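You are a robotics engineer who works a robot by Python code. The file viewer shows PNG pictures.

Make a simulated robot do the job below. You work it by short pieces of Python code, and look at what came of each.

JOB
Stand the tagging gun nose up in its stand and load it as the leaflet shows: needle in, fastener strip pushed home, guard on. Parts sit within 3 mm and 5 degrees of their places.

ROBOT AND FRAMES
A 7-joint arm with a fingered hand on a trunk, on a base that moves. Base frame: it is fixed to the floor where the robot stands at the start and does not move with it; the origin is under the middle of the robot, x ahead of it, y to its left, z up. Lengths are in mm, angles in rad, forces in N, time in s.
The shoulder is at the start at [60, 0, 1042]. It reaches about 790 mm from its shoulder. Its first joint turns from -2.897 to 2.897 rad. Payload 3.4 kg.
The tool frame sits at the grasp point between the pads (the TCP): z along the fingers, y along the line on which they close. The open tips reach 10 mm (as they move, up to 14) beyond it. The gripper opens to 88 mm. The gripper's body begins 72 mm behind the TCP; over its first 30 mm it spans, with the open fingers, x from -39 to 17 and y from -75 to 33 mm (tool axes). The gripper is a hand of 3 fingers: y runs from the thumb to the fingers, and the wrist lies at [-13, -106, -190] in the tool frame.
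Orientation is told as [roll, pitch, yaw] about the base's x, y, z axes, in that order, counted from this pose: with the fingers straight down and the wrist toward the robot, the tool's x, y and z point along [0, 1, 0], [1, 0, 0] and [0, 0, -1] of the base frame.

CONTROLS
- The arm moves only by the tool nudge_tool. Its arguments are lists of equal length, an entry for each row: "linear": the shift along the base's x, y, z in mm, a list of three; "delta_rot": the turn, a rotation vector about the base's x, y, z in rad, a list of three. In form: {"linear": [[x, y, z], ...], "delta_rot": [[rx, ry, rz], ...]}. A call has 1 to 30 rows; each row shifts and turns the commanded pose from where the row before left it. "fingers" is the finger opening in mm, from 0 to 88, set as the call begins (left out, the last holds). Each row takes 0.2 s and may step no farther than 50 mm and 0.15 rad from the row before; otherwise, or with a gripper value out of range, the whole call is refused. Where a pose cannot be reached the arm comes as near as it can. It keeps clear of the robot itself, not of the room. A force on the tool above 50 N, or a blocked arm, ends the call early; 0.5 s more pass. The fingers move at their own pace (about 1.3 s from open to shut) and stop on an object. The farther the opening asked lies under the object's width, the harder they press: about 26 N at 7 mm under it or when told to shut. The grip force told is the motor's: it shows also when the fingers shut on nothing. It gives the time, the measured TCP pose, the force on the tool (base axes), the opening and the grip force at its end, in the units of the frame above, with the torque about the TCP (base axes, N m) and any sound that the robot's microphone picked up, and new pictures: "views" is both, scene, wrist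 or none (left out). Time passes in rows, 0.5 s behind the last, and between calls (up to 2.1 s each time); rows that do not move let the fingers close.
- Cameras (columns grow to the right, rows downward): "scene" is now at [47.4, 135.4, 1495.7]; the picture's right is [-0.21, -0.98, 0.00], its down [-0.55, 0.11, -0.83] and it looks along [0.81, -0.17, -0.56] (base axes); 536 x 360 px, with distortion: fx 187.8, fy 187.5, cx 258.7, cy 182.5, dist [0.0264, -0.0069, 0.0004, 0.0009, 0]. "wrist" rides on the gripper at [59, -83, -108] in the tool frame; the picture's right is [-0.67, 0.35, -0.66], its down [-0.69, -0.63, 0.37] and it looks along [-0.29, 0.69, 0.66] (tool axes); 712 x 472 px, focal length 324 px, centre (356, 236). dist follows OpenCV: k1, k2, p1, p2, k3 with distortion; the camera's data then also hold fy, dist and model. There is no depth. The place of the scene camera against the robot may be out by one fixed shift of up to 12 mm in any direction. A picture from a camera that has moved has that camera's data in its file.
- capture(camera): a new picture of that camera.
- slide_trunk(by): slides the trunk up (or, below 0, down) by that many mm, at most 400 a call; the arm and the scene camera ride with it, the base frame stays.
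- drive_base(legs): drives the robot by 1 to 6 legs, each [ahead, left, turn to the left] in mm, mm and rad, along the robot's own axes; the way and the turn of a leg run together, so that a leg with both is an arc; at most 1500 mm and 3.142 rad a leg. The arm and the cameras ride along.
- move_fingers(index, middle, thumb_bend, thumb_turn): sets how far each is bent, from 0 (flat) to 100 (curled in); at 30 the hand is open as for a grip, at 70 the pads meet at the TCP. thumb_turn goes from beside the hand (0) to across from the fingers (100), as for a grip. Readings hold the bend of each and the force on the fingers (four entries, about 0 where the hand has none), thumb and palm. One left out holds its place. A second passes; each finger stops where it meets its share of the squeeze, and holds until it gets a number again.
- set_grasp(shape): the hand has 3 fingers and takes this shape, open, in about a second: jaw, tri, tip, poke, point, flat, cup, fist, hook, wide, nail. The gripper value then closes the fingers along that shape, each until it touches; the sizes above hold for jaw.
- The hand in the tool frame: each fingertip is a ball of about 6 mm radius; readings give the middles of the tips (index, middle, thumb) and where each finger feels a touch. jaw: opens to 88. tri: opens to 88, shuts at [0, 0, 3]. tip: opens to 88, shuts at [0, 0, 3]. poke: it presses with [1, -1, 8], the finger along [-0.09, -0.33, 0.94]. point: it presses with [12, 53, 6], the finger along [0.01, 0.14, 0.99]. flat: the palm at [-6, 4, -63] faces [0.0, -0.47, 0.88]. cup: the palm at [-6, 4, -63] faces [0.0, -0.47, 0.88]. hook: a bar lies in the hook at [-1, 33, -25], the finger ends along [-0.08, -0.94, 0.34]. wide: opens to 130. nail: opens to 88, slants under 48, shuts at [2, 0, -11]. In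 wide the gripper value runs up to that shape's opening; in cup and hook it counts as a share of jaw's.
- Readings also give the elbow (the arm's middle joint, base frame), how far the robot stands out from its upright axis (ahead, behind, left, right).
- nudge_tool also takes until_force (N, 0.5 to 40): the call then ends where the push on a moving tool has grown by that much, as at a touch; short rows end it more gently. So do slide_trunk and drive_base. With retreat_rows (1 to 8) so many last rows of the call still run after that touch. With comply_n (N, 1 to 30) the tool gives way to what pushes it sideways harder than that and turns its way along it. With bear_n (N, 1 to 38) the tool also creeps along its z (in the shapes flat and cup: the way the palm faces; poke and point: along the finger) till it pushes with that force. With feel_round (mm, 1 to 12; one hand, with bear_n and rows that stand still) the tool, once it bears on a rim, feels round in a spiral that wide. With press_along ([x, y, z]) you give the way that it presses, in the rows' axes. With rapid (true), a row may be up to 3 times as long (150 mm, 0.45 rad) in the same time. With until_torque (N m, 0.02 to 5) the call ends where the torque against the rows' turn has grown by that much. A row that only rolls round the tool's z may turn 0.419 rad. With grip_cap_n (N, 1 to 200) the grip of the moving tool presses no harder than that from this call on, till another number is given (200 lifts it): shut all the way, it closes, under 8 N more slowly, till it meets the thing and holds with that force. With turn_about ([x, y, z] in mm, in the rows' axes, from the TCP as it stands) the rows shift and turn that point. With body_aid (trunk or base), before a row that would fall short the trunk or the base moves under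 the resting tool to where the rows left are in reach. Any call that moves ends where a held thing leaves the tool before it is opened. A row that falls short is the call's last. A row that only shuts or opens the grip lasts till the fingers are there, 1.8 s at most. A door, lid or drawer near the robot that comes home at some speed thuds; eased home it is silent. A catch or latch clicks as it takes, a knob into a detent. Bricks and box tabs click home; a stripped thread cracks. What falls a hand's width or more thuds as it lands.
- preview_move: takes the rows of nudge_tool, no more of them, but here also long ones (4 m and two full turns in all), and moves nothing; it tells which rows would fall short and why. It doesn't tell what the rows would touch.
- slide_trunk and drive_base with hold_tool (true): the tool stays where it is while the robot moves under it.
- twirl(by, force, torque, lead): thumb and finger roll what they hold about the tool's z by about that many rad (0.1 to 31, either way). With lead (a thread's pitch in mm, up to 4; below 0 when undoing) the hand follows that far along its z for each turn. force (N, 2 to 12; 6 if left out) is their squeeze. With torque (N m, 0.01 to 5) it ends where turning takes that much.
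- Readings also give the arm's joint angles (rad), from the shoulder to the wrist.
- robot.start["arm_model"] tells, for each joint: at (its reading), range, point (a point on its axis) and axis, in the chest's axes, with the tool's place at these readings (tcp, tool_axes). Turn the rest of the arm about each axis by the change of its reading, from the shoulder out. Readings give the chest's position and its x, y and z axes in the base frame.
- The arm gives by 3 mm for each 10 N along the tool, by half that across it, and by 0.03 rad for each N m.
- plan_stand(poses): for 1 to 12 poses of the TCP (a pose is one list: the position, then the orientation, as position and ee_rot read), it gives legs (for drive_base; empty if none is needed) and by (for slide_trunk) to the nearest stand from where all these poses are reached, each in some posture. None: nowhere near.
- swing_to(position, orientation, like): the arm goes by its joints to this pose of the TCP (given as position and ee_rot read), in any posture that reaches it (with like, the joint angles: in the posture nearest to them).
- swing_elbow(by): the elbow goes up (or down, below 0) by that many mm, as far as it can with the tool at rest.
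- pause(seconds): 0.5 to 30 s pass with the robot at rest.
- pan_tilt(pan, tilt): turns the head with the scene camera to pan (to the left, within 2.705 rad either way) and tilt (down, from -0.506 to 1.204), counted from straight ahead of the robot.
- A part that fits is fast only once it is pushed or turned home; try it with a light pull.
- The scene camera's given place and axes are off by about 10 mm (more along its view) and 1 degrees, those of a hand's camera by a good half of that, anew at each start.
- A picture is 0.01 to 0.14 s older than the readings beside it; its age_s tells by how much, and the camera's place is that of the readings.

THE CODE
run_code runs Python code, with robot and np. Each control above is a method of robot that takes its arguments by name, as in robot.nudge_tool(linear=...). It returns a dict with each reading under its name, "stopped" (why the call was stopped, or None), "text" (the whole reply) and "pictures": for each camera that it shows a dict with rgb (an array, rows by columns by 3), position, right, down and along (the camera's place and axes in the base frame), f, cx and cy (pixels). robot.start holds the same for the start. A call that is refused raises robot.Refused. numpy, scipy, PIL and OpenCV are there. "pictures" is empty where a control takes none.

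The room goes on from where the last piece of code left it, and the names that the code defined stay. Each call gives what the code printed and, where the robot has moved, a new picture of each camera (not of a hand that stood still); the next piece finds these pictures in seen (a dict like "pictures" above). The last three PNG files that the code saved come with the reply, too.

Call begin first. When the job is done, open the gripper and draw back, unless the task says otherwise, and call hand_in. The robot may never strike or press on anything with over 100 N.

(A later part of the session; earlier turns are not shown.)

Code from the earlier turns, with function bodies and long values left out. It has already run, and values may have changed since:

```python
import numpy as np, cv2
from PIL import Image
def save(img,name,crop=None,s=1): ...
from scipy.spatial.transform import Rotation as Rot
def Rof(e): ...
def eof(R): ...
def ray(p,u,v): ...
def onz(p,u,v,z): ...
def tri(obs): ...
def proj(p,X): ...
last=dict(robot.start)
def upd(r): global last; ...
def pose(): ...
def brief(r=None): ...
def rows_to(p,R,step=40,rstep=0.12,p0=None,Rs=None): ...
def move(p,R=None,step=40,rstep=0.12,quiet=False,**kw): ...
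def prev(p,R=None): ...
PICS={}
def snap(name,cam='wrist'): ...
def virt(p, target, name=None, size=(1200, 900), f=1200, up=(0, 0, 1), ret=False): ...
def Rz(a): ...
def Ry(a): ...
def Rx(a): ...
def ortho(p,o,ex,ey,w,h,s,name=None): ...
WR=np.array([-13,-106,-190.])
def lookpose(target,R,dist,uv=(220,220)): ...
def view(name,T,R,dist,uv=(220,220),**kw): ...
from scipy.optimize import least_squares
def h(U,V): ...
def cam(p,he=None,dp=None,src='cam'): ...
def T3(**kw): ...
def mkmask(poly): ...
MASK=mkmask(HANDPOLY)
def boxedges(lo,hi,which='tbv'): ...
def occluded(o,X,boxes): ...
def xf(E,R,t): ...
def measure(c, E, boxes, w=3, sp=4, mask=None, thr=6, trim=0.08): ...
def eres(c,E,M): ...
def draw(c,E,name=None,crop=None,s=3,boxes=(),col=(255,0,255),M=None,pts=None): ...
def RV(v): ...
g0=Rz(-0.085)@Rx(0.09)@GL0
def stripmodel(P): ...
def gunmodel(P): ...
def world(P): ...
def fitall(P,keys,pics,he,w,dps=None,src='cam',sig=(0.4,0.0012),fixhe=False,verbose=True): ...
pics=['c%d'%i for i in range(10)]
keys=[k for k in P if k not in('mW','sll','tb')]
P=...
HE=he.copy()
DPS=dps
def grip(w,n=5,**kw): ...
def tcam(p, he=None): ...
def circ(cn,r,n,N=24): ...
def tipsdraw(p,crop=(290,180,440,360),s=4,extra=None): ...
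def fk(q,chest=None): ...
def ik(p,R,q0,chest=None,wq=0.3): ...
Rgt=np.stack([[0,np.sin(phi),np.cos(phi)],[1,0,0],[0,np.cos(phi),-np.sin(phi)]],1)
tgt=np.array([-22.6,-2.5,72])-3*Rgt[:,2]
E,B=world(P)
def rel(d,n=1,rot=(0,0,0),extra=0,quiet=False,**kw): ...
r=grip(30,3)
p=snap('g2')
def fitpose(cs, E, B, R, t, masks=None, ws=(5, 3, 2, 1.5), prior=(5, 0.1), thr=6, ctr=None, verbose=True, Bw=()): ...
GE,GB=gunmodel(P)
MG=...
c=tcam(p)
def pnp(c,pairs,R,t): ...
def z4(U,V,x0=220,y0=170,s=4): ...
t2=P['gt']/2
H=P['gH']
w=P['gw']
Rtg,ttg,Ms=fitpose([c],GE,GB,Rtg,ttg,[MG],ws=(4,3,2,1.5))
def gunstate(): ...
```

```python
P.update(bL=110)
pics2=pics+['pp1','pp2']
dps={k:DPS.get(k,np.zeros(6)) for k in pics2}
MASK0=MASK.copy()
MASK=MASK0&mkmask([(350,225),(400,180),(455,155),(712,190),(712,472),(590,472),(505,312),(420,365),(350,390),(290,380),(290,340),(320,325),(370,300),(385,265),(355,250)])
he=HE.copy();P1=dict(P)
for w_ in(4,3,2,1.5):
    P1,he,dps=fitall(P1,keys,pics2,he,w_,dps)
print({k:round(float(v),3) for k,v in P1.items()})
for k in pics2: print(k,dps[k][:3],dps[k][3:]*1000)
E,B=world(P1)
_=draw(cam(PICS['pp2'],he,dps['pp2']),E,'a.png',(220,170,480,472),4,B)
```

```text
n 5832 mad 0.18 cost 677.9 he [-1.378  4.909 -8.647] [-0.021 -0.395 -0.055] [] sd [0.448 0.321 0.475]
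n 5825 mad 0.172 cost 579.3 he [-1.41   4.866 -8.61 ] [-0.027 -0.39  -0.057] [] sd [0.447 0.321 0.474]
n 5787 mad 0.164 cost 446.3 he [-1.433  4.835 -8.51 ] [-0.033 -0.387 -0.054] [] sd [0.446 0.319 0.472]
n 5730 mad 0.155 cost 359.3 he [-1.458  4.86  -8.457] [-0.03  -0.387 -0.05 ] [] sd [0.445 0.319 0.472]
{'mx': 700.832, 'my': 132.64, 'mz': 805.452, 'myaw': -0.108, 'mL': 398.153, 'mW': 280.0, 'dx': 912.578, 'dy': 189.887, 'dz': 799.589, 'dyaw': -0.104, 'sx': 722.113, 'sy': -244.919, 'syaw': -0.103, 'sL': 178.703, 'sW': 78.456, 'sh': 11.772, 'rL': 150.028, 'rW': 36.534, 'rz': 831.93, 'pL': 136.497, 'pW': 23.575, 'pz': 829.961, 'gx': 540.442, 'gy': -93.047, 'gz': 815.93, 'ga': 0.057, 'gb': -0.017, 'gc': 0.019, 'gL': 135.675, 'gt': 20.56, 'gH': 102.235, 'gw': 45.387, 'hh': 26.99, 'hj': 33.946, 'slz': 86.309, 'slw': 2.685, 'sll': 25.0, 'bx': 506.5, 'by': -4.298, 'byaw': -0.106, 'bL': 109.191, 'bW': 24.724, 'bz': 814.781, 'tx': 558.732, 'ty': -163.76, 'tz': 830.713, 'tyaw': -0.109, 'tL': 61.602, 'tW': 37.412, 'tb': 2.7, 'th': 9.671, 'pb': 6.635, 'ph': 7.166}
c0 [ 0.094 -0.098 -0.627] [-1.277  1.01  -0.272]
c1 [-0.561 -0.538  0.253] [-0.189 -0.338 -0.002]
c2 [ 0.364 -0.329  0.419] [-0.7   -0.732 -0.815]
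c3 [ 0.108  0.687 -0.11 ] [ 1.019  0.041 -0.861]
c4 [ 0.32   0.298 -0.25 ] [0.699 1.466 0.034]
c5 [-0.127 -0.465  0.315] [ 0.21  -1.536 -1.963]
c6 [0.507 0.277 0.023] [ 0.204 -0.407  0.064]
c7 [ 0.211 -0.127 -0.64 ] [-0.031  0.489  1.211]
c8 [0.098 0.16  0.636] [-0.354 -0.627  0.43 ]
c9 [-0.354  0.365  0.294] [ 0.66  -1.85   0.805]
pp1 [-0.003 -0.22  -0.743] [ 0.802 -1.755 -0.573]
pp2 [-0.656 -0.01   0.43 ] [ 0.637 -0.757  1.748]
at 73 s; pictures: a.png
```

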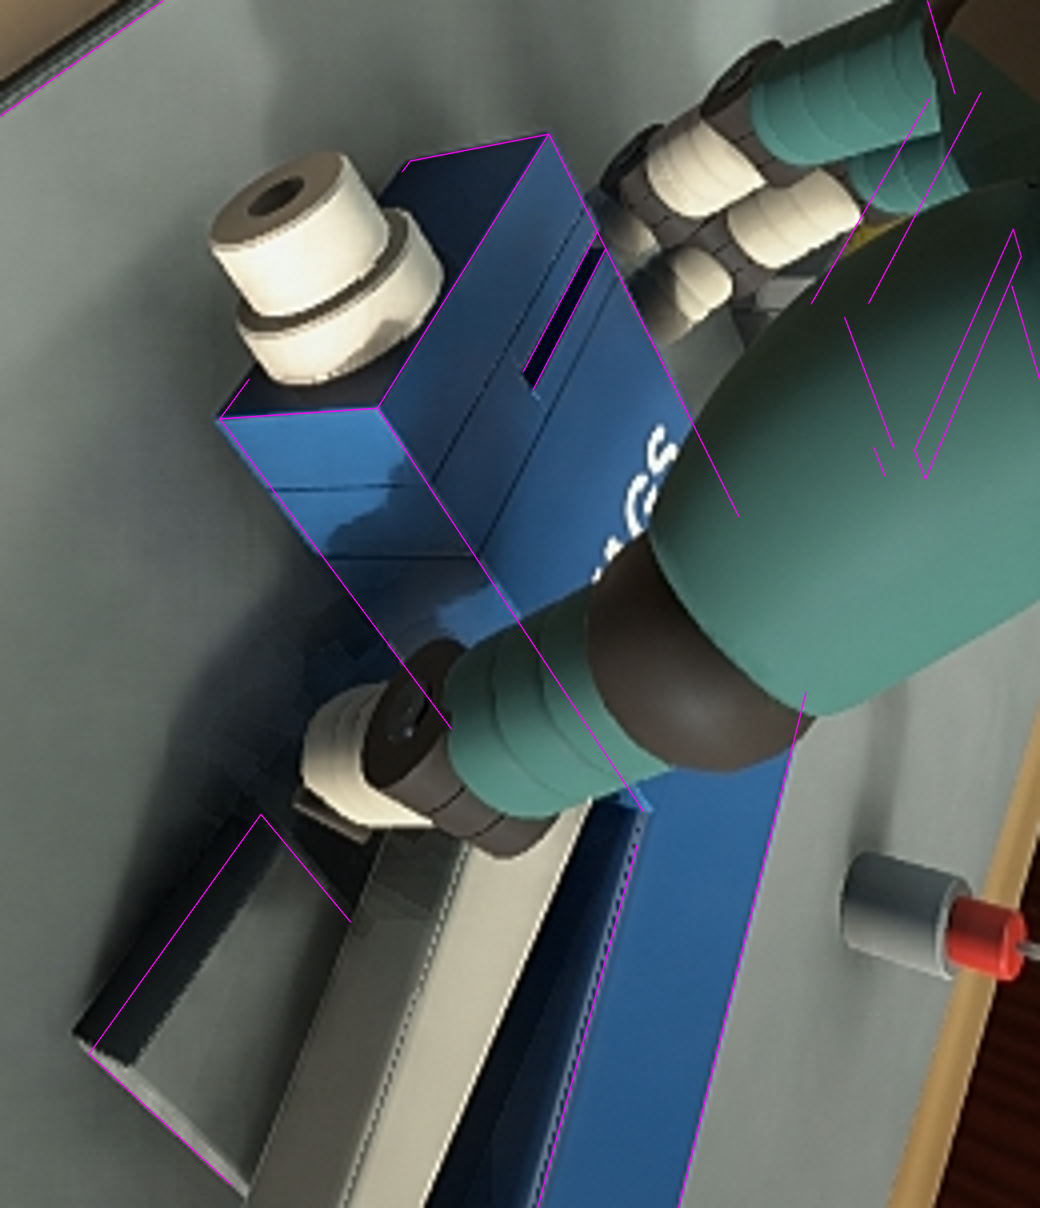

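```python
P=P1;HE=he.copy();DPS=dps
Rg=RV([P['ga'],P['gb'],P['gc']])@g0;tg=np.array([P['gx'],P['gy'],P['gz']])
def nosemodel(N,H):
    E=[circ((N['nx'],0,H+N['h2']),N['r2'],(0,0,1),20),circ((N['nx'],0,H+N['h2']),N['rh'],(0,0,1),10),circ((N['nx'],0,H+N['h1']),N['r1'],(0,0,1),20)]
    return np.concatenate(E)
def cylboxes(x,y,r,z0,z1):
    k=0.38*r;m=0.92*r;d=0.7*r
    return [((x-m,y-k,z0),(x+m,y+k,z1)),((x-k,y-m,z0),(x+k,y+m,z1)),((x-d,y-d,z0),(x+d,y+d,z1))]
def fitpar(fn,N,keys,cs,masks=None,ws=(4,3,2,1.5),thr=6,prior=3):
    masks=masks or [None]*len(cs);N=dict(N)
    for w in ws:
        E,B=fn(N);Ms=[measure(c,E,B,w,sp=3,mask=m,thr=thr,trim=0.2) for c,m in zip(cs,masks)]
        x0=np.array([N[k] for k in keys],float)
        def res(x):
            Q=dict(N);Q.update(zip(keys,x));E,_=fn(Q);r=np.concatenate([eres(c,E,M) for c,M in zip(cs,Ms) if len(M)]);s2=(w/4)**2+0.1
            return np.r_[np.sign(r)*np.sqrt(s2*np.log1p(r*r/s2))/0.8,(x-x0)/prior]
        s=least_squares(res,x0,x_scale='jac');N.update(zip(keys,s.x))
    E,B=fn(N);r=np.concatenate([eres(c,E,M) for c,M in zip(cs,Ms) if len(M)])
    print('n',len(r),'mad %.2f'%np.median(np.abs(r)),{k:round(float(N[k]),3) for k in keys})
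    return N,Ms
N=dict(nx=-32.4,h1=6,h2=15,r1=9.3,r2=7.5,rh=2.9)
def fn(N):
    H=P['gH']
    return xf(nosemodel(N,H),Rg,tg),[(Rg,tg,lo,hi) for lo,hi in gunmodel(P)[1][:1]+cylboxes(N['nx'],0,N['r2'],H,H+N['h2'])+cylboxes(N['nx'],0,N['r1'],H,H+N['h1'])]
ks=['pp1','pp2','c6','c7','c3','c4'];cs=[cam(PICS[k],HE,DPS[k]) for k in ks]
N,Ms=fitpar(fn,N,list(N),cs)
E,B=fn(N)
ims=[]
for c,M in zip(cs[:4],Ms):
    u,v=proj(c,tg+Rg@[N['nx'],0,110])[0].astype(int);ims.append(draw(c,E,None,(u-40,v-40,u+40,v+40),5,B,M=M))
Image.fromarray(np.hstack(ims)).save('a.png')
```

```text
n 363 mad 0.46 {'nx': -31.761, 'h1': 6.92, 'h2': 15.603, 'r1': 9.86, 'r2': 7.767, 'rh': 5.75}
at 73 s; pictures: a.png
```

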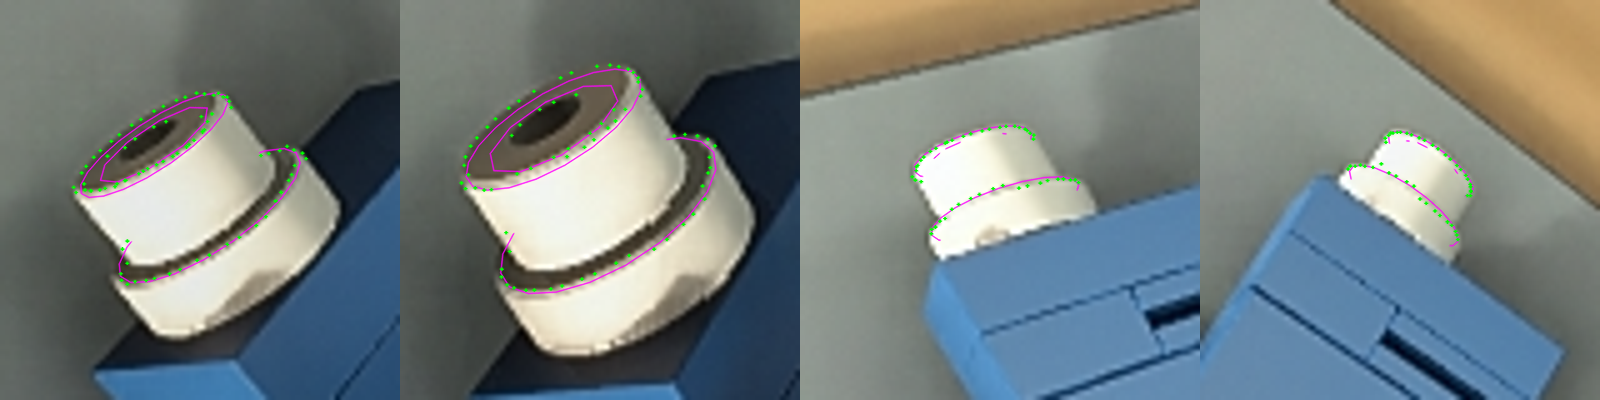

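```python
N.update(rh=2.9,h2=16.2,ny=0)
def nosemodel(N,H):
    E=[circ((N['nx'],N['ny'],H+N['h2']),N['r2'],(0,0,1),20),circ((N['nx'],N['ny'],H+N['h2']),N['rh'],(0,0,1),10),circ((N['nx'],N['ny'],H+N['h1']),N['r1'],(0,0,1),20)]
    return np.concatenate(E)
N,Ms=fitpar(fn,N,['nx','ny','h1','h2','r1','r2','rh'],cs[:2],ws=(2,1.5,1.5))
def gunfull(P,N):
    E,B=gunmodel(P);H=P['gH']
    E=np.concatenate([np.array(E,float),nosemodel(N,H)])
    return E,B[:-1]+cylboxes(N['nx'],0,N['r2'],H,H+N['h2'])+cylboxes(N['nx'],0,N['r1'],H,H+N['h1'])
GE,GB=gunfull(P,N)
def fitpose(cs,E,B,R,t,masks=None,ws=(5,3,2,1.5),prior=(5,0.1),thr=6,ctr=None,verbose=True,Bw=(),extra=None):
    E=np.array(E,float);masks=masks or [None]*len(cs);ctr=E.reshape(-1,3).mean(0) if ctr is None else np.array(ctr,float)
    Ri,ti=R.copy(),np.array(t,float);x=np.zeros(6);prior=np.r_[[prior[0]]*3,[prior[1]]*3] if len(prior)==2 else np.array(prior)
    def ps(x):
        R=RV(x[3:])@Ri;return R,ti+Ri@ctr+x[:3]-R@ctr
    for w in ws:
        R,t=ps(x);Ms=[measure(c,xf(E,R,t),[(R,t,lo,hi) for lo,hi in B]+list(Bw),w,sp=3,mask=m,thr=thr) for c,m in zip(cs,masks)]
        def res(x):
            R,t=ps(x);r=np.concatenate([eres(c,xf(E,R,t),M) for c,M in zip(cs,Ms) if len(M)]);s2=(w/4)**2+0.1
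            return np.r_[np.sign(r)*np.sqrt(s2*np.log1p(r*r/s2))/0.8,x/prior,extra(R,t) if extra else []]
        s=least_squares(res,x,x_scale='jac');x=s.x
    R,t=ps(x);r=np.concatenate([eres(c,xf(E,R,t),M) for c,M in zip(cs,Ms) if len(M)])
    sd=np.sqrt(np.diag(np.linalg.inv(s.jac.T@s.jac)))
    if verbose: print('n',len(r),'mad %.2f'%np.median(np.abs(r)),'shift',x[:3],'rot deg',x[3:]*57.3,'sd',sd[:3],sd[3:]*57.3)
    return R,t,Ms
def fitgun(name,ws=(4,3,2,1.5),out='a.png',usetouch=True):
    global Rtg,ttg
    p=PICS[name];c=tcam(p)
    tips=np.array(p['read']['fingertips'])
    def ex(R,t):
        g=(tips-t)@R
        return [((g[0,0]+g[1,0])/2+g[2,0]+P['gw'])/2/0.1]
    Rtg,ttg,Ms=fitpose([c],GE,GB,Rtg,ttg,[MG],ws=ws,extra=ex if usetouch else None)
    draw(c,xf(GE,Rtg,ttg),out,(220,170,480,472),4,[(Rtg,ttg,lo,hi) for lo,hi in GB],M=Ms[0])
    return gunstate()
_=fitgun('g2',usetouch=False,out='b.png')
_=fitgun('g2')
```

```text
n 174 mad 0.18 {'nx': -31.371, 'ny': 0.786, 'h1': 7.023, 'h2': 16.015, 'r1': 9.994, 'r2': 7.359, 'rh': 3.093}
n 335 mad 0.27 shift [-0.531  0.71   1.361] rot deg [-0.193  0.107 -0.358] sd [0.073 0.169 0.199] [0.118 0.075 0.113]
rel. to plan, deg about gun axes [19.037 -0.238  1.174]
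tips in gun [[  5.474  -2.193  75.365]
 [  6.085 -10.889  63.864]
 [-46.507  -5.442  72.603]]
corners [[548.682 -85.505 807.673]
 [556.351  48.056 830.267]
 [552.639 -16.596 819.33 ]
 [644.161 -96.805 842.059]]
n 298 mad 0.31 shift [-0.739  1.858  1.898] rot deg [-0.575 -0.318 -0.396] sd [0.056 0.106 0.134] [0.131 0.071 0.116]
rel. to plan, deg about gun axes [18.712 -0.865  0.867]
tips in gun [[  3.314  -2.884  76.673]
 [  3.822 -11.511  65.116]
 [-48.684  -6.298  74.493]]
corners [[547.273 -88.357 806.443]
 [553.635  45.431 828.078]
 [550.556 -19.33  817.606]
 [643.019 -98.413 840.473]]
at 73 s; pictures: b.png, a.png
```

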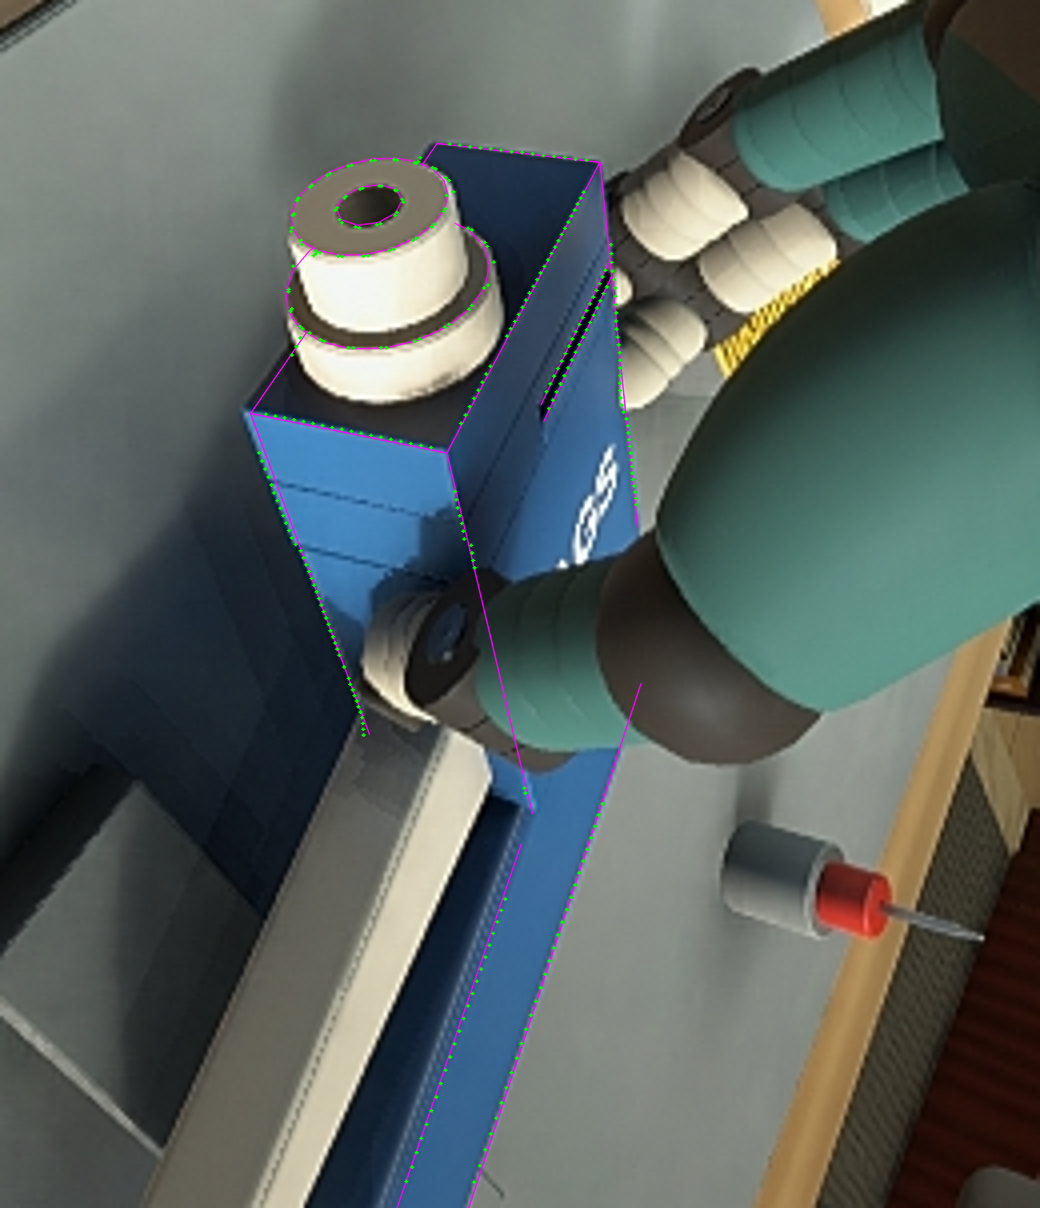

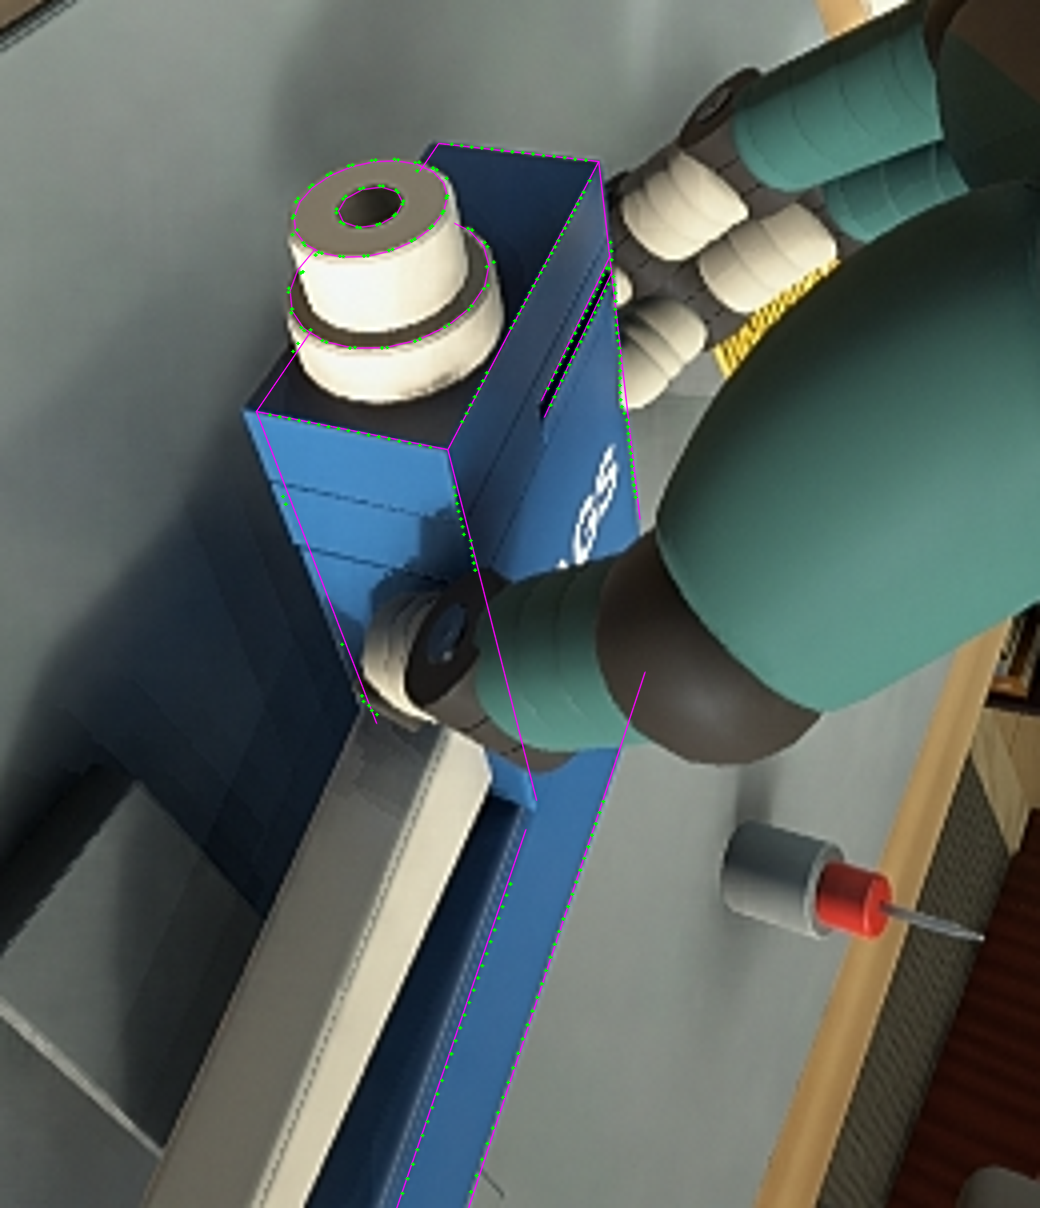

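```python
P['gt']=21.2;N['ny']=0.3;GE,GB=gunfull(P,N)
def path(poses,extra=0,quiet=False,start=None,**kw):
    a,Ra=pose() if start is None else start
    L=[];D=[]
    for p_,R_ in poses:
        L.append(list(map(float,p_-a)));D.append(list(map(float,Rot.from_matrix(R_@Ra.T).as_rotvec())));a,Ra=p_,R_
    L+=[[0,0,0]]*extra;D+=[[0,0,0]]*extra
    r=upd(robot.nudge_tool(linear=L,delta_rot=D,**kw))
    if 'out of reach' in r['text']: print('!!',[l for l in r['text'].split('\n') if 'reach' in l])
    if not quiet: brief()
    return r
def arc(center,axis,ang,n,start=None):
    a,Ra=pose() if start is None else start;axis=np.array(axis)/np.linalg.norm(axis)
    return [(center+RV(axis*ang*k/n)@(a-center),RV(axis*ang*k/n)@Ra) for k in range(1,n+1)]
a,Ra=pose()
r=path(arc(a+Ra@[3,0,2.5],Ra[:,1],np.radians(22),12),extra=3)
print(last['finger forces'],last['fingertips'],last.get('touch'),last.get('mean force'),last['joint angles'])
p=snap('g3')
Rtg0,ttg0=Rtg.copy(),ttg.copy()
Q=RV([0,-np.radians(22),0]);c0=np.array([3,0,2.5])
Rtg,ttg=Q@Rtg0,c0+Q@(ttg0-c0)
_=fitgun('g3',ws=(6,4,3,2,1.5),usetouch=False)
```

```text
t 75.8 pos [612.7, -76.7, 850.7] rot [0.041, 0.144, -1.637] F [0.0, -0.8, 1.6] M [0.09, 0.11, 0.04] w 36.2 g 22.5 stop None
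[13.9, 8.9, 0.0, 0.0, 22.0, 0.1] [[4.2, 25.2, 3.4], [-8.8, 25.5, 2.3], [0.1, -26.8, 2.9]] [[3.7, 22.1, 3.2], [-9.3, 21.8, 2.8], [-0.5, -24.2, 3.1]] [0.09, -1.09, 1.7] [2.389, -0.995, 2.065, 1.609, 0.417, 0.925, 1.368]
n 318 mad 0.17 shift [ 2.091 -0.436  0.598] rot deg [0.214 0.297 1.304] sd [0.059 0.157 0.201] [0.135 0.094 0.097]
rel. to plan, deg about gun axes [-2.982  0.623  0.803]
tips in gun [[  4.528  -4.502  75.752]
 [  4.885  -9.363  63.647]
 [-47.448  -5.437  71.432]]
corners [[549.711 -85.976 806.21 ]
 [559.269  47.604 827.953]
 [554.642 -17.057 817.428]
 [645.437 -98.254 839.558]]
at 76 s; pictures: scene, wrist, a.png
```

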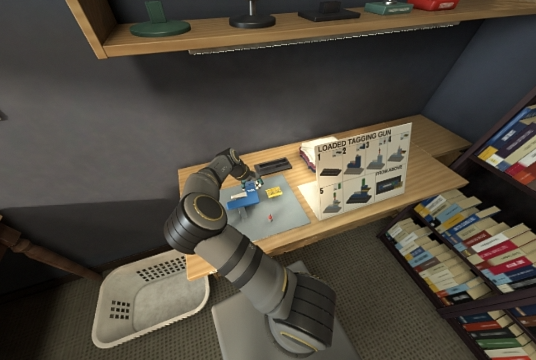

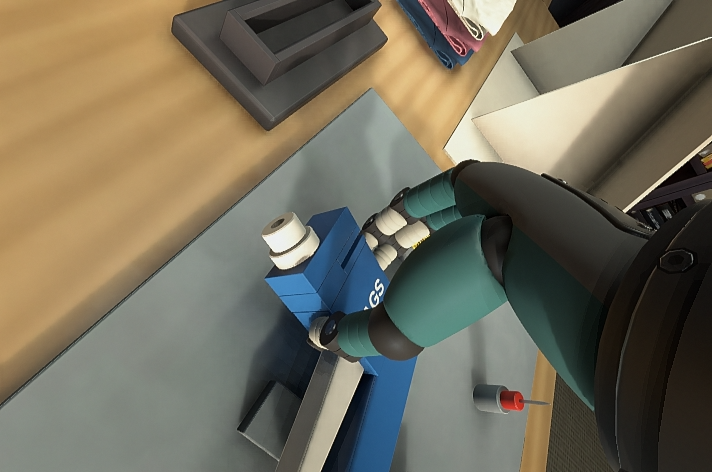

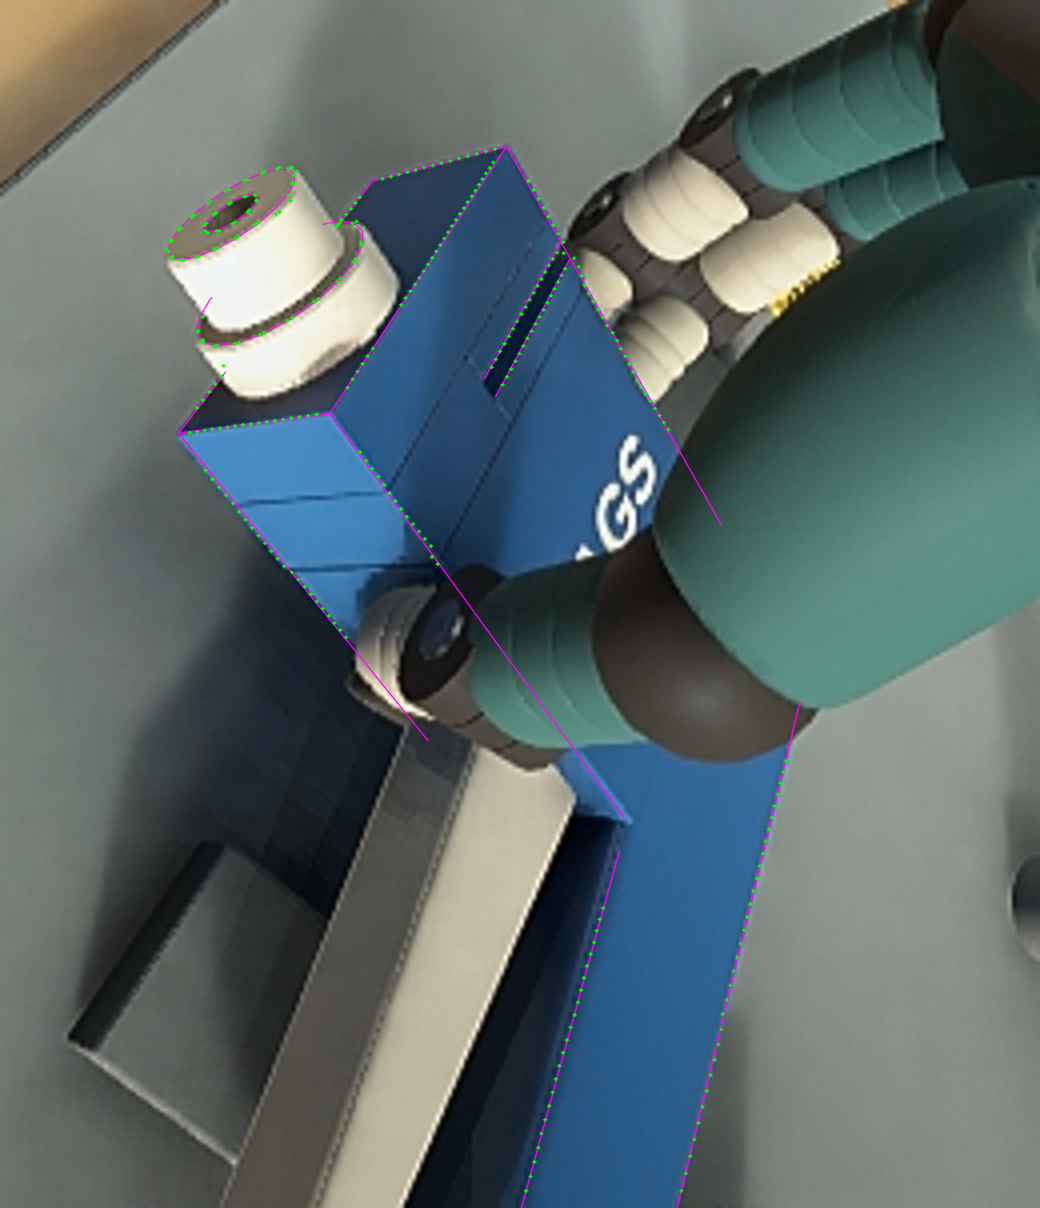

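```python
a,Ra=pose();Rw=Ra@Rtg;tw=a+Ra@ttg
ang=Rot.from_matrix(Rw@Rg.T).as_rotvec();print(ang*57.3)
edge=tw+Rw@[0,P['gt']/2-2,2]
poses=arc(edge,Rw[:,0],-np.linalg.norm(ang)+0.012,14)
print(poses[-1][0],eof(poses[-1][1]))
r=path(poses,until_force=4)
upd(robot.pause(seconds=0.6));brief();print(last['finger forces'])
p=snap('g4');_=fitgun('g4',ws=(6,4,3,2,1.5),usetouch=False)
```

```text
[ -0.535 -18.398  -3.241]
[622.165 -74.048 830.244] [-0.272  0.146 -1.632]
t 79.2 pos [622.7, -73.8, 831.1] rot [-0.269, 0.147, -1.633] F [0.2, -1.2, 0.0] M [-0.01, 0.11, 0.03] w 35.9 g 22.0 stop None
t 79.8 pos [622.7, -73.9, 831.0] rot [-0.269, 0.147, -1.633] F [0.8, 0.0, 0.4] M [-0.05, 0.09, 0.04] w 35.9 g 22.0 stop None
[13.6, 8.9, 0.0, 0.1, 22.5, 0.0]
n 316 mad 0.15 shift [-0.732 -0.661 -0.055] rot deg [-0.708  0.272 -0.96 ] sd [0.061 0.158 0.202] [0.138 0.093 0.097]
rel. to plan, deg about gun axes [-2.716 -0.515  0.438]
tips in gun [[  4.003  -4.456  76.844]
 [  5.944  -8.266  62.611]
 [-47.862  -6.105  71.459]]
corners [[549.669 -87.162 807.051]
 [556.731  46.719 827.877]
 [553.312 -18.088 817.796]
 [651.55  -93.071 810.489]]
at 80 s; pictures: scene, wrist, a.png
```

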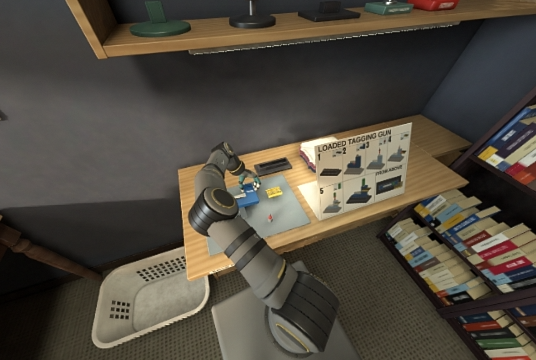

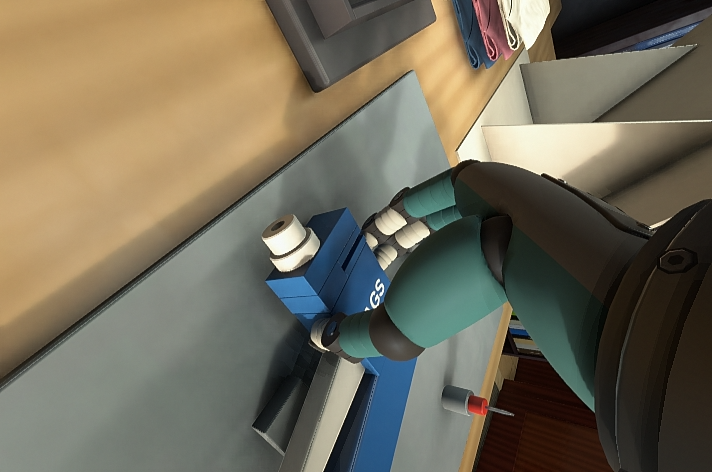

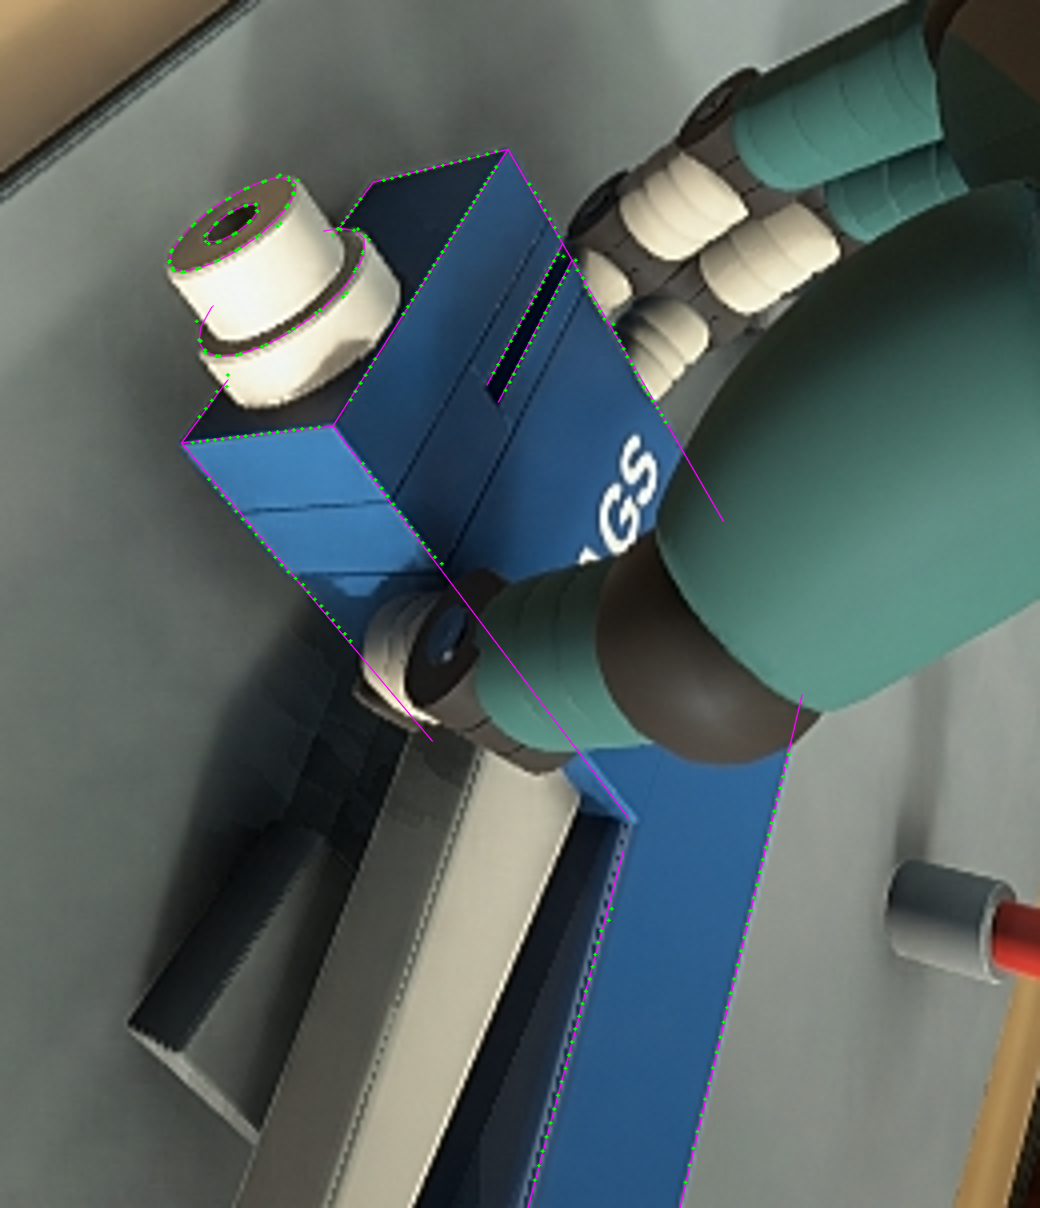

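```python
rel([0,0,-2.5],n=2,extra=3)
r=grip(44,3);r=grip(56,4);brief();print(last['finger forces'],last['fingertips'])
p=snap('g5')
MG2=MG&mkmask([(290,325),(330,322),(370,300),(420,360),(350,385),(295,378)])
c=cam(p);a,Ra=pose()
Rg,tg,Ms=fitpose([c],GE,GB,Ra@Rtg,a+Ra@ttg,[MG2],ws=(7,5,3,2,1.5))
print(Rg,tg);print('tips in gun',(np.array(last['fingertips'])@Ra.T+a-tg)@Rg)
print(np.array([[0,10.6,0],[0,10.6,102],[-75,10.6,0]])@Rg.T+tg)
_=draw(c,xf(GE,Rg,tg),'a.png',(220,170,480,472),4,[(Rg,tg,lo,hi) for lo,hi in GB],M=Ms[0])
```

```text
t 80.9 pos [622.7, -73.9, 828.6] rot [-0.269, 0.149, -1.633] F [-0.3, -0.8, 3.5] M [0.0, 0.14, 0.03] w 35.9 g 21.5 stop None
t 84.4 pos [622.9, -73.9, 829.9] rot [-0.269, 0.147, -1.633] F [0.8, 0.9, -0.3] M [0.01, 0.01, -0.01] w 56.7 g 0.0 stop None
[0.0, 0.0, 0.1, 0.0, 0.1, 0.0] [[4.7, 34.8, 3.0], [-9.1, 33.7, 2.7], [-0.1, -34.5, 2.7]]
n 311 mad 0.13 shift [-0.888  1.547 -1.709] rot deg [ 0.398  1.293 -0.233] sd [0.116 0.127 0.205] [0.129 0.102 0.11 ]
[[-0.06   0.02   0.998]
 [-0.985  0.158 -0.062]
 [-0.159 -0.987  0.011]] [548.257 -86.676 816.437]
tips in gun [[ 15.676  -6.008  77.478]
 [ 14.502 -10.091  64.299]
 [-53.646  -6.735  73.062]]
[[548.474 -85.    805.973]
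 [650.271 -91.332 807.068]
 [552.943 -11.09  817.905]]
at 84 s; pictures: scene, wrist, a.png
```

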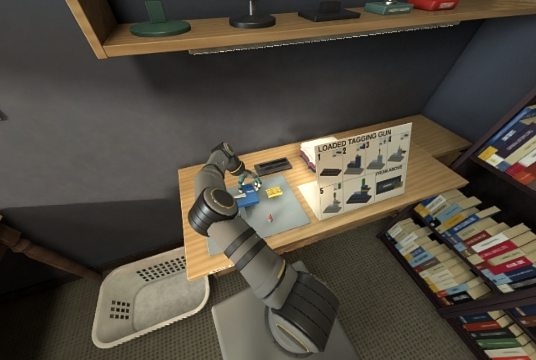

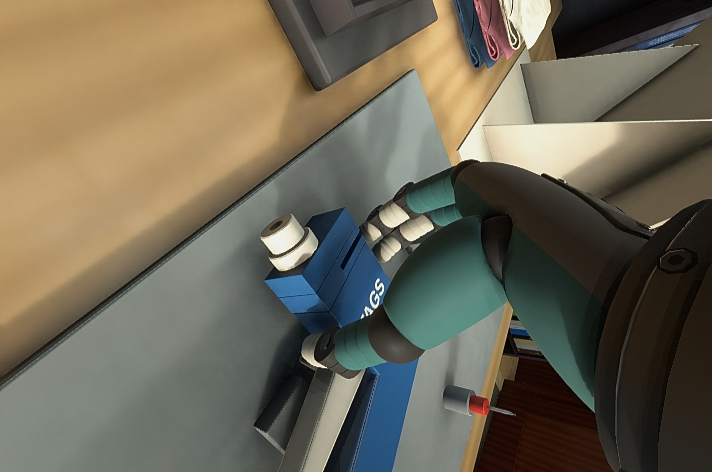

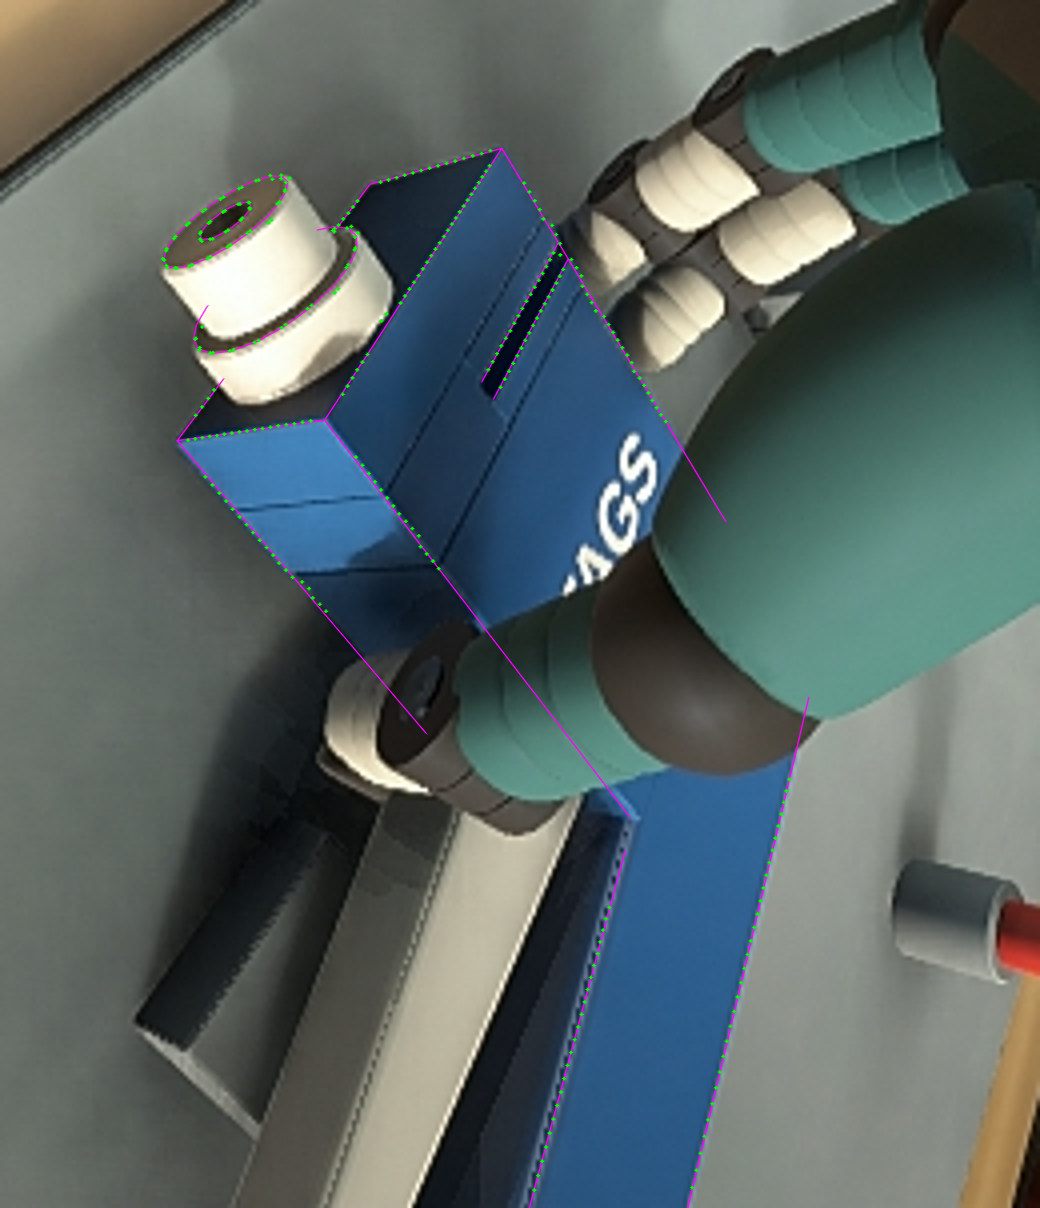

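```python
a,Ra=pose()
Rn=RV(Ra[:,1]*np.radians(2.5))@Ra
move(a-Rg[:,2]*2.5-Rg[:,0]*1.0+Rg[:,1]*3,Rn,step=3,fingers=53)
r=rel(Rg[:,1]*7,n=14,until_force=1.5)
print(last['finger forces'])
upd(robot.pause(seconds=0.6));brief();print(last['finger forces'],last.get('touch'))
a,Ra=pose();print('tips',np.array(last['fingertips'])@Ra.T+a);print('tips in gun',(np.array(last['fingertips'])@Ra.T+a-tg)@Rg)
```

```text
t 85.4 pos [620.3, -71.9, 824.9] rot [-0.224, 0.145, -1.624] F [0.9, -0.5, 0.7] M [0.01, -0.03, 0.02] w 53.0 g 0.1 stop None
t 86.9 pos [621.1, -71.6, 824.7] rot [-0.225, 0.143, -1.622] F [0.4, -0.3, 0.7] M [-0.04, 0.02, -0.01] w 53.1 g 0.0 stop stopped in row 5: the force on the tool changed by as much as was asked; the commanded pose now lies on the row's line, as far along as the tool got
[1.2, 0.0, 0.0, 0.0, 0.0, 0.0]
t 87.5 pos [620.7, -71.8, 824.7] rot [-0.225, 0.143, -1.623] F [-0.4, 0.0, 2.1] M [-0.05, 0.03, -0.02] w 53.1 g 0.0 stop None
[1.3, 0.0, 0.0, 0.0, 0.1, 0.0] [[9.1, 34.6, 10.5], None, None]
tips [[ 623.405 -102.484  816.204]
 [ 609.615 -103.686  819.719]
 [ 622.299  -38.572  826.619]]
tips in gun [[ 11.137  -0.733  75.977]
 [ 12.584  -4.675  62.327]
 [-53.437  -0.93   71.017]]
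at 88 s; pictures: scene, wrist
```

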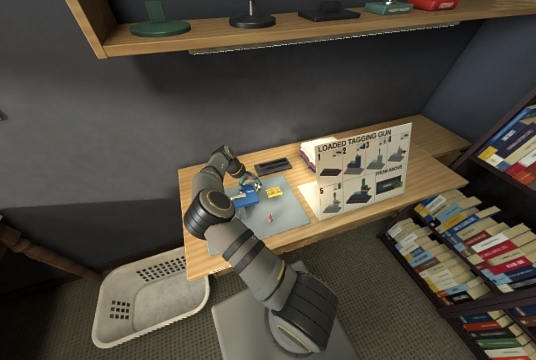

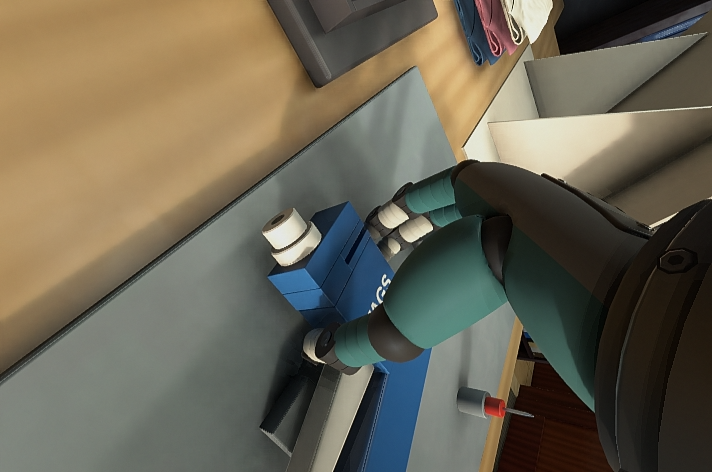

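```python
r=grip(44,3);r=grip(20,5);brief();print(last['finger forces'],last['fingertips'],last.get('touch'),last.get('mean force'))
p=snap('g6');a,Ra=pose();Rtg=Ra.T@Rg;ttg=Ra.T@(tg-a)
_=fitgun('g6',ws=(6,4,3,2,1.5),usetouch=False)
```

```text
t 90.5 pos [621.6, -71.6, 824.4] rot [-0.224, 0.145, -1.626] F [-0.4, -0.2, -0.2] M [0.01, 0.05, 0.01] w 35.6 g 26.1 stop None
[16.5, 8.9, 0.0, 0.0, 25.6, 0.0] [[4.9, 26.5, 2.9], [-8.9, 27.5, 3.0], [-0.4, -25.9, 2.8]] [[5.2, 24.1, 3.1], [-9.0, 23.8, 2.7], [-0.7, -21.4, 2.5]] [0.03, -0.02, -0.05]
n 299 mad 0.15 shift [ 1.206  1.887 -1.333] rot deg [-0.313  0.189  0.579] sd [0.061 0.167 0.194] [0.176 0.097 0.111]
rel. to plan, deg about gun axes [-6.304  0.814  0.359]
tips in gun [[  4.398   0.846  75.41 ]
 [  5.561  -2.332  61.994]
 [-47.935  -0.138  69.56 ]]
corners [[549.616 -86.353 807.178]
 [558.875  47.433 827.752]
 [554.393 -17.327 817.793]
 [651.46  -93.602 808.489]]
at 91 s; pictures: scene, wrist, a.png
```

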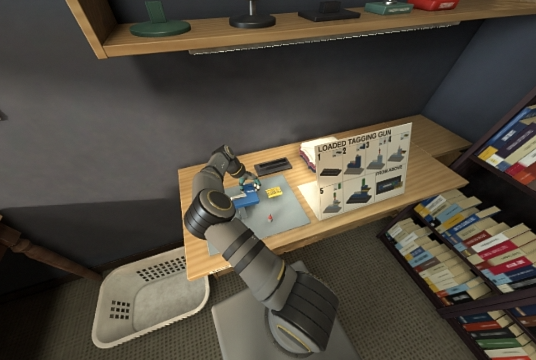

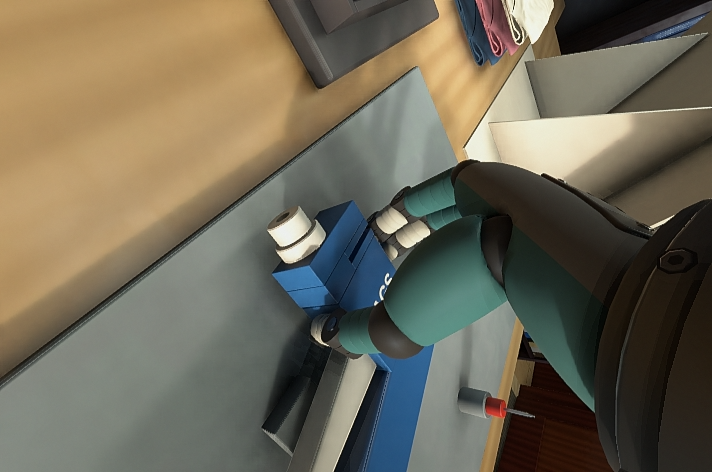

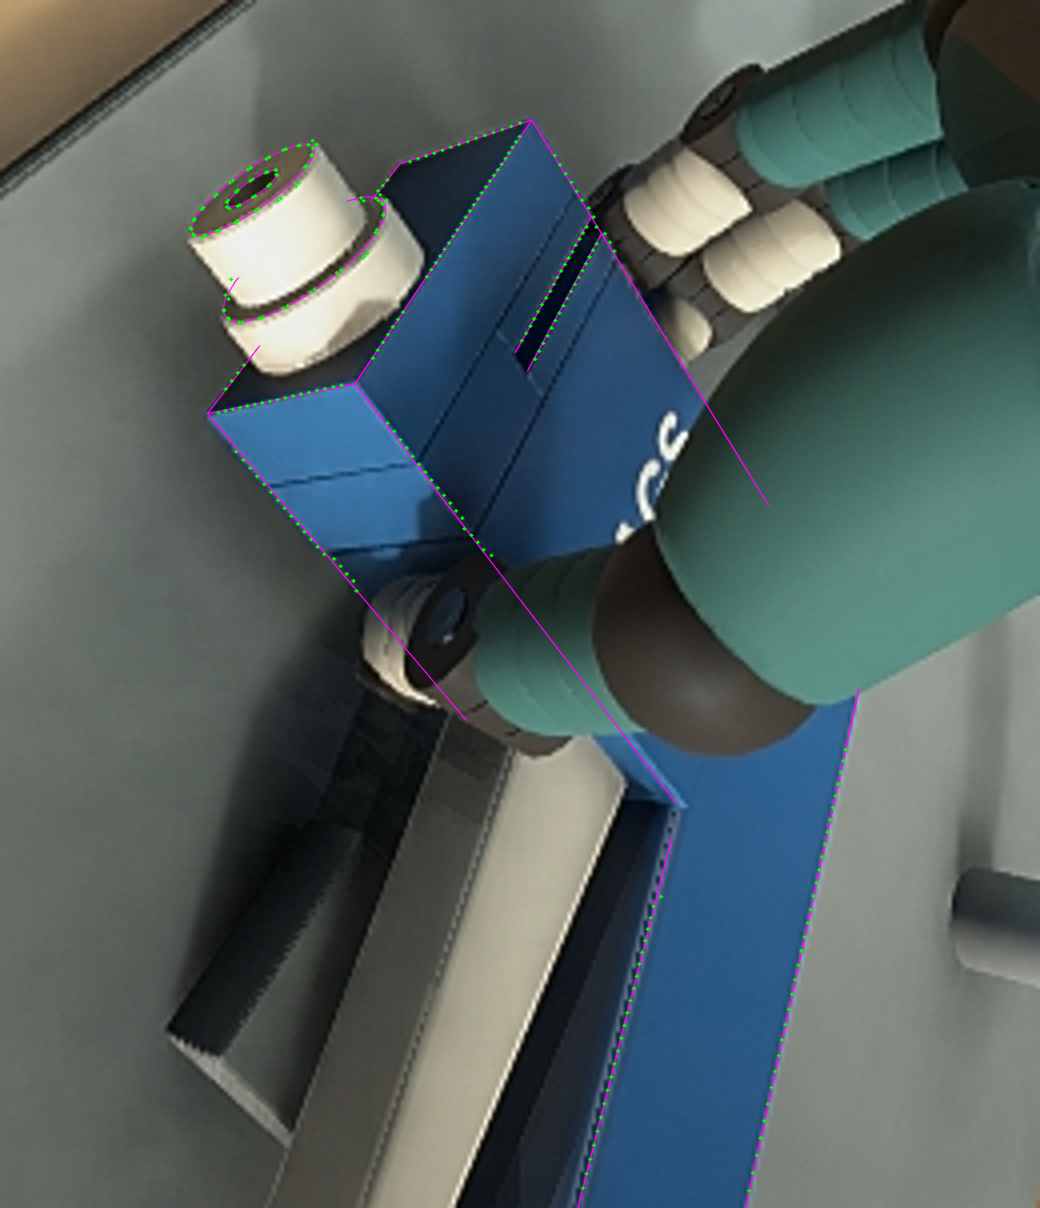

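```python
a,Ra=pose();Rw=Ra@Rtg;tw=a+Ra@ttg
edge=tw+Rw@[0,P['gt']/2-2,2]
poses=arc(edge,Rw[:,0],np.radians(60),26)
print(poses[-1][0],eof(poses[-1][1]),poses[-1][0]+poses[-1][1]@WR)
r=path(poses,until_force=6,extra=2)
upd(robot.pause(seconds=0.6));brief();print(last['finger forces'],last['joint angles'],last['elbow'])
p=snap('g7');_=fitgun('g7',ws=(6,4,3,2,1.5),usetouch=False)
```

```text
[575.968 -76.555 877.157] [ 0.821  0.137 -1.639] [ 434.446   22.021 1010.42 ]
t 96.5 pos [573.8, -77.1, 877.2] rot [0.82, 0.136, -1.637] F [0.4, 0.2, 0.9] M [0.09, 0.01, -0.01] w 35.5 g 25.7 stop None
t 97.0 pos [573.7, -77.2, 877.2] rot [0.822, 0.137, -1.636] F [0.8, 0.0, 0.8] M [0.08, -0.02, -0.03] w 35.5 g 26.5 stop None
[16.4, 9.0, 0.0, 0.1, 25.5, 0.1] [1.908, -0.817, 1.923, 2.361, 0.745, -0.058, 1.573] [247.0, 176.2, 1206.7]
n 293 mad 0.15 shift [0.232 0.764 1.162] rot deg [-0.317 -1.29   0.458] sd [0.058 0.174 0.213] [0.213 0.109 0.113]
rel. to plan, deg about gun axes [-7.59   1.165 -0.086]
tips in gun [[  4.122   0.712  74.559]
 [  5.073  -2.311  62.237]
 [-48.085  -0.394  69.436]]
corners [[ 548.369  -87.19   806.526]
 [ 558.52    46.485  827.4  ]
 [ 553.606  -18.222  817.296]
 [ 599.144 -104.609  893.387]]
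at 97 s; pictures: scene, wrist, a.png
```

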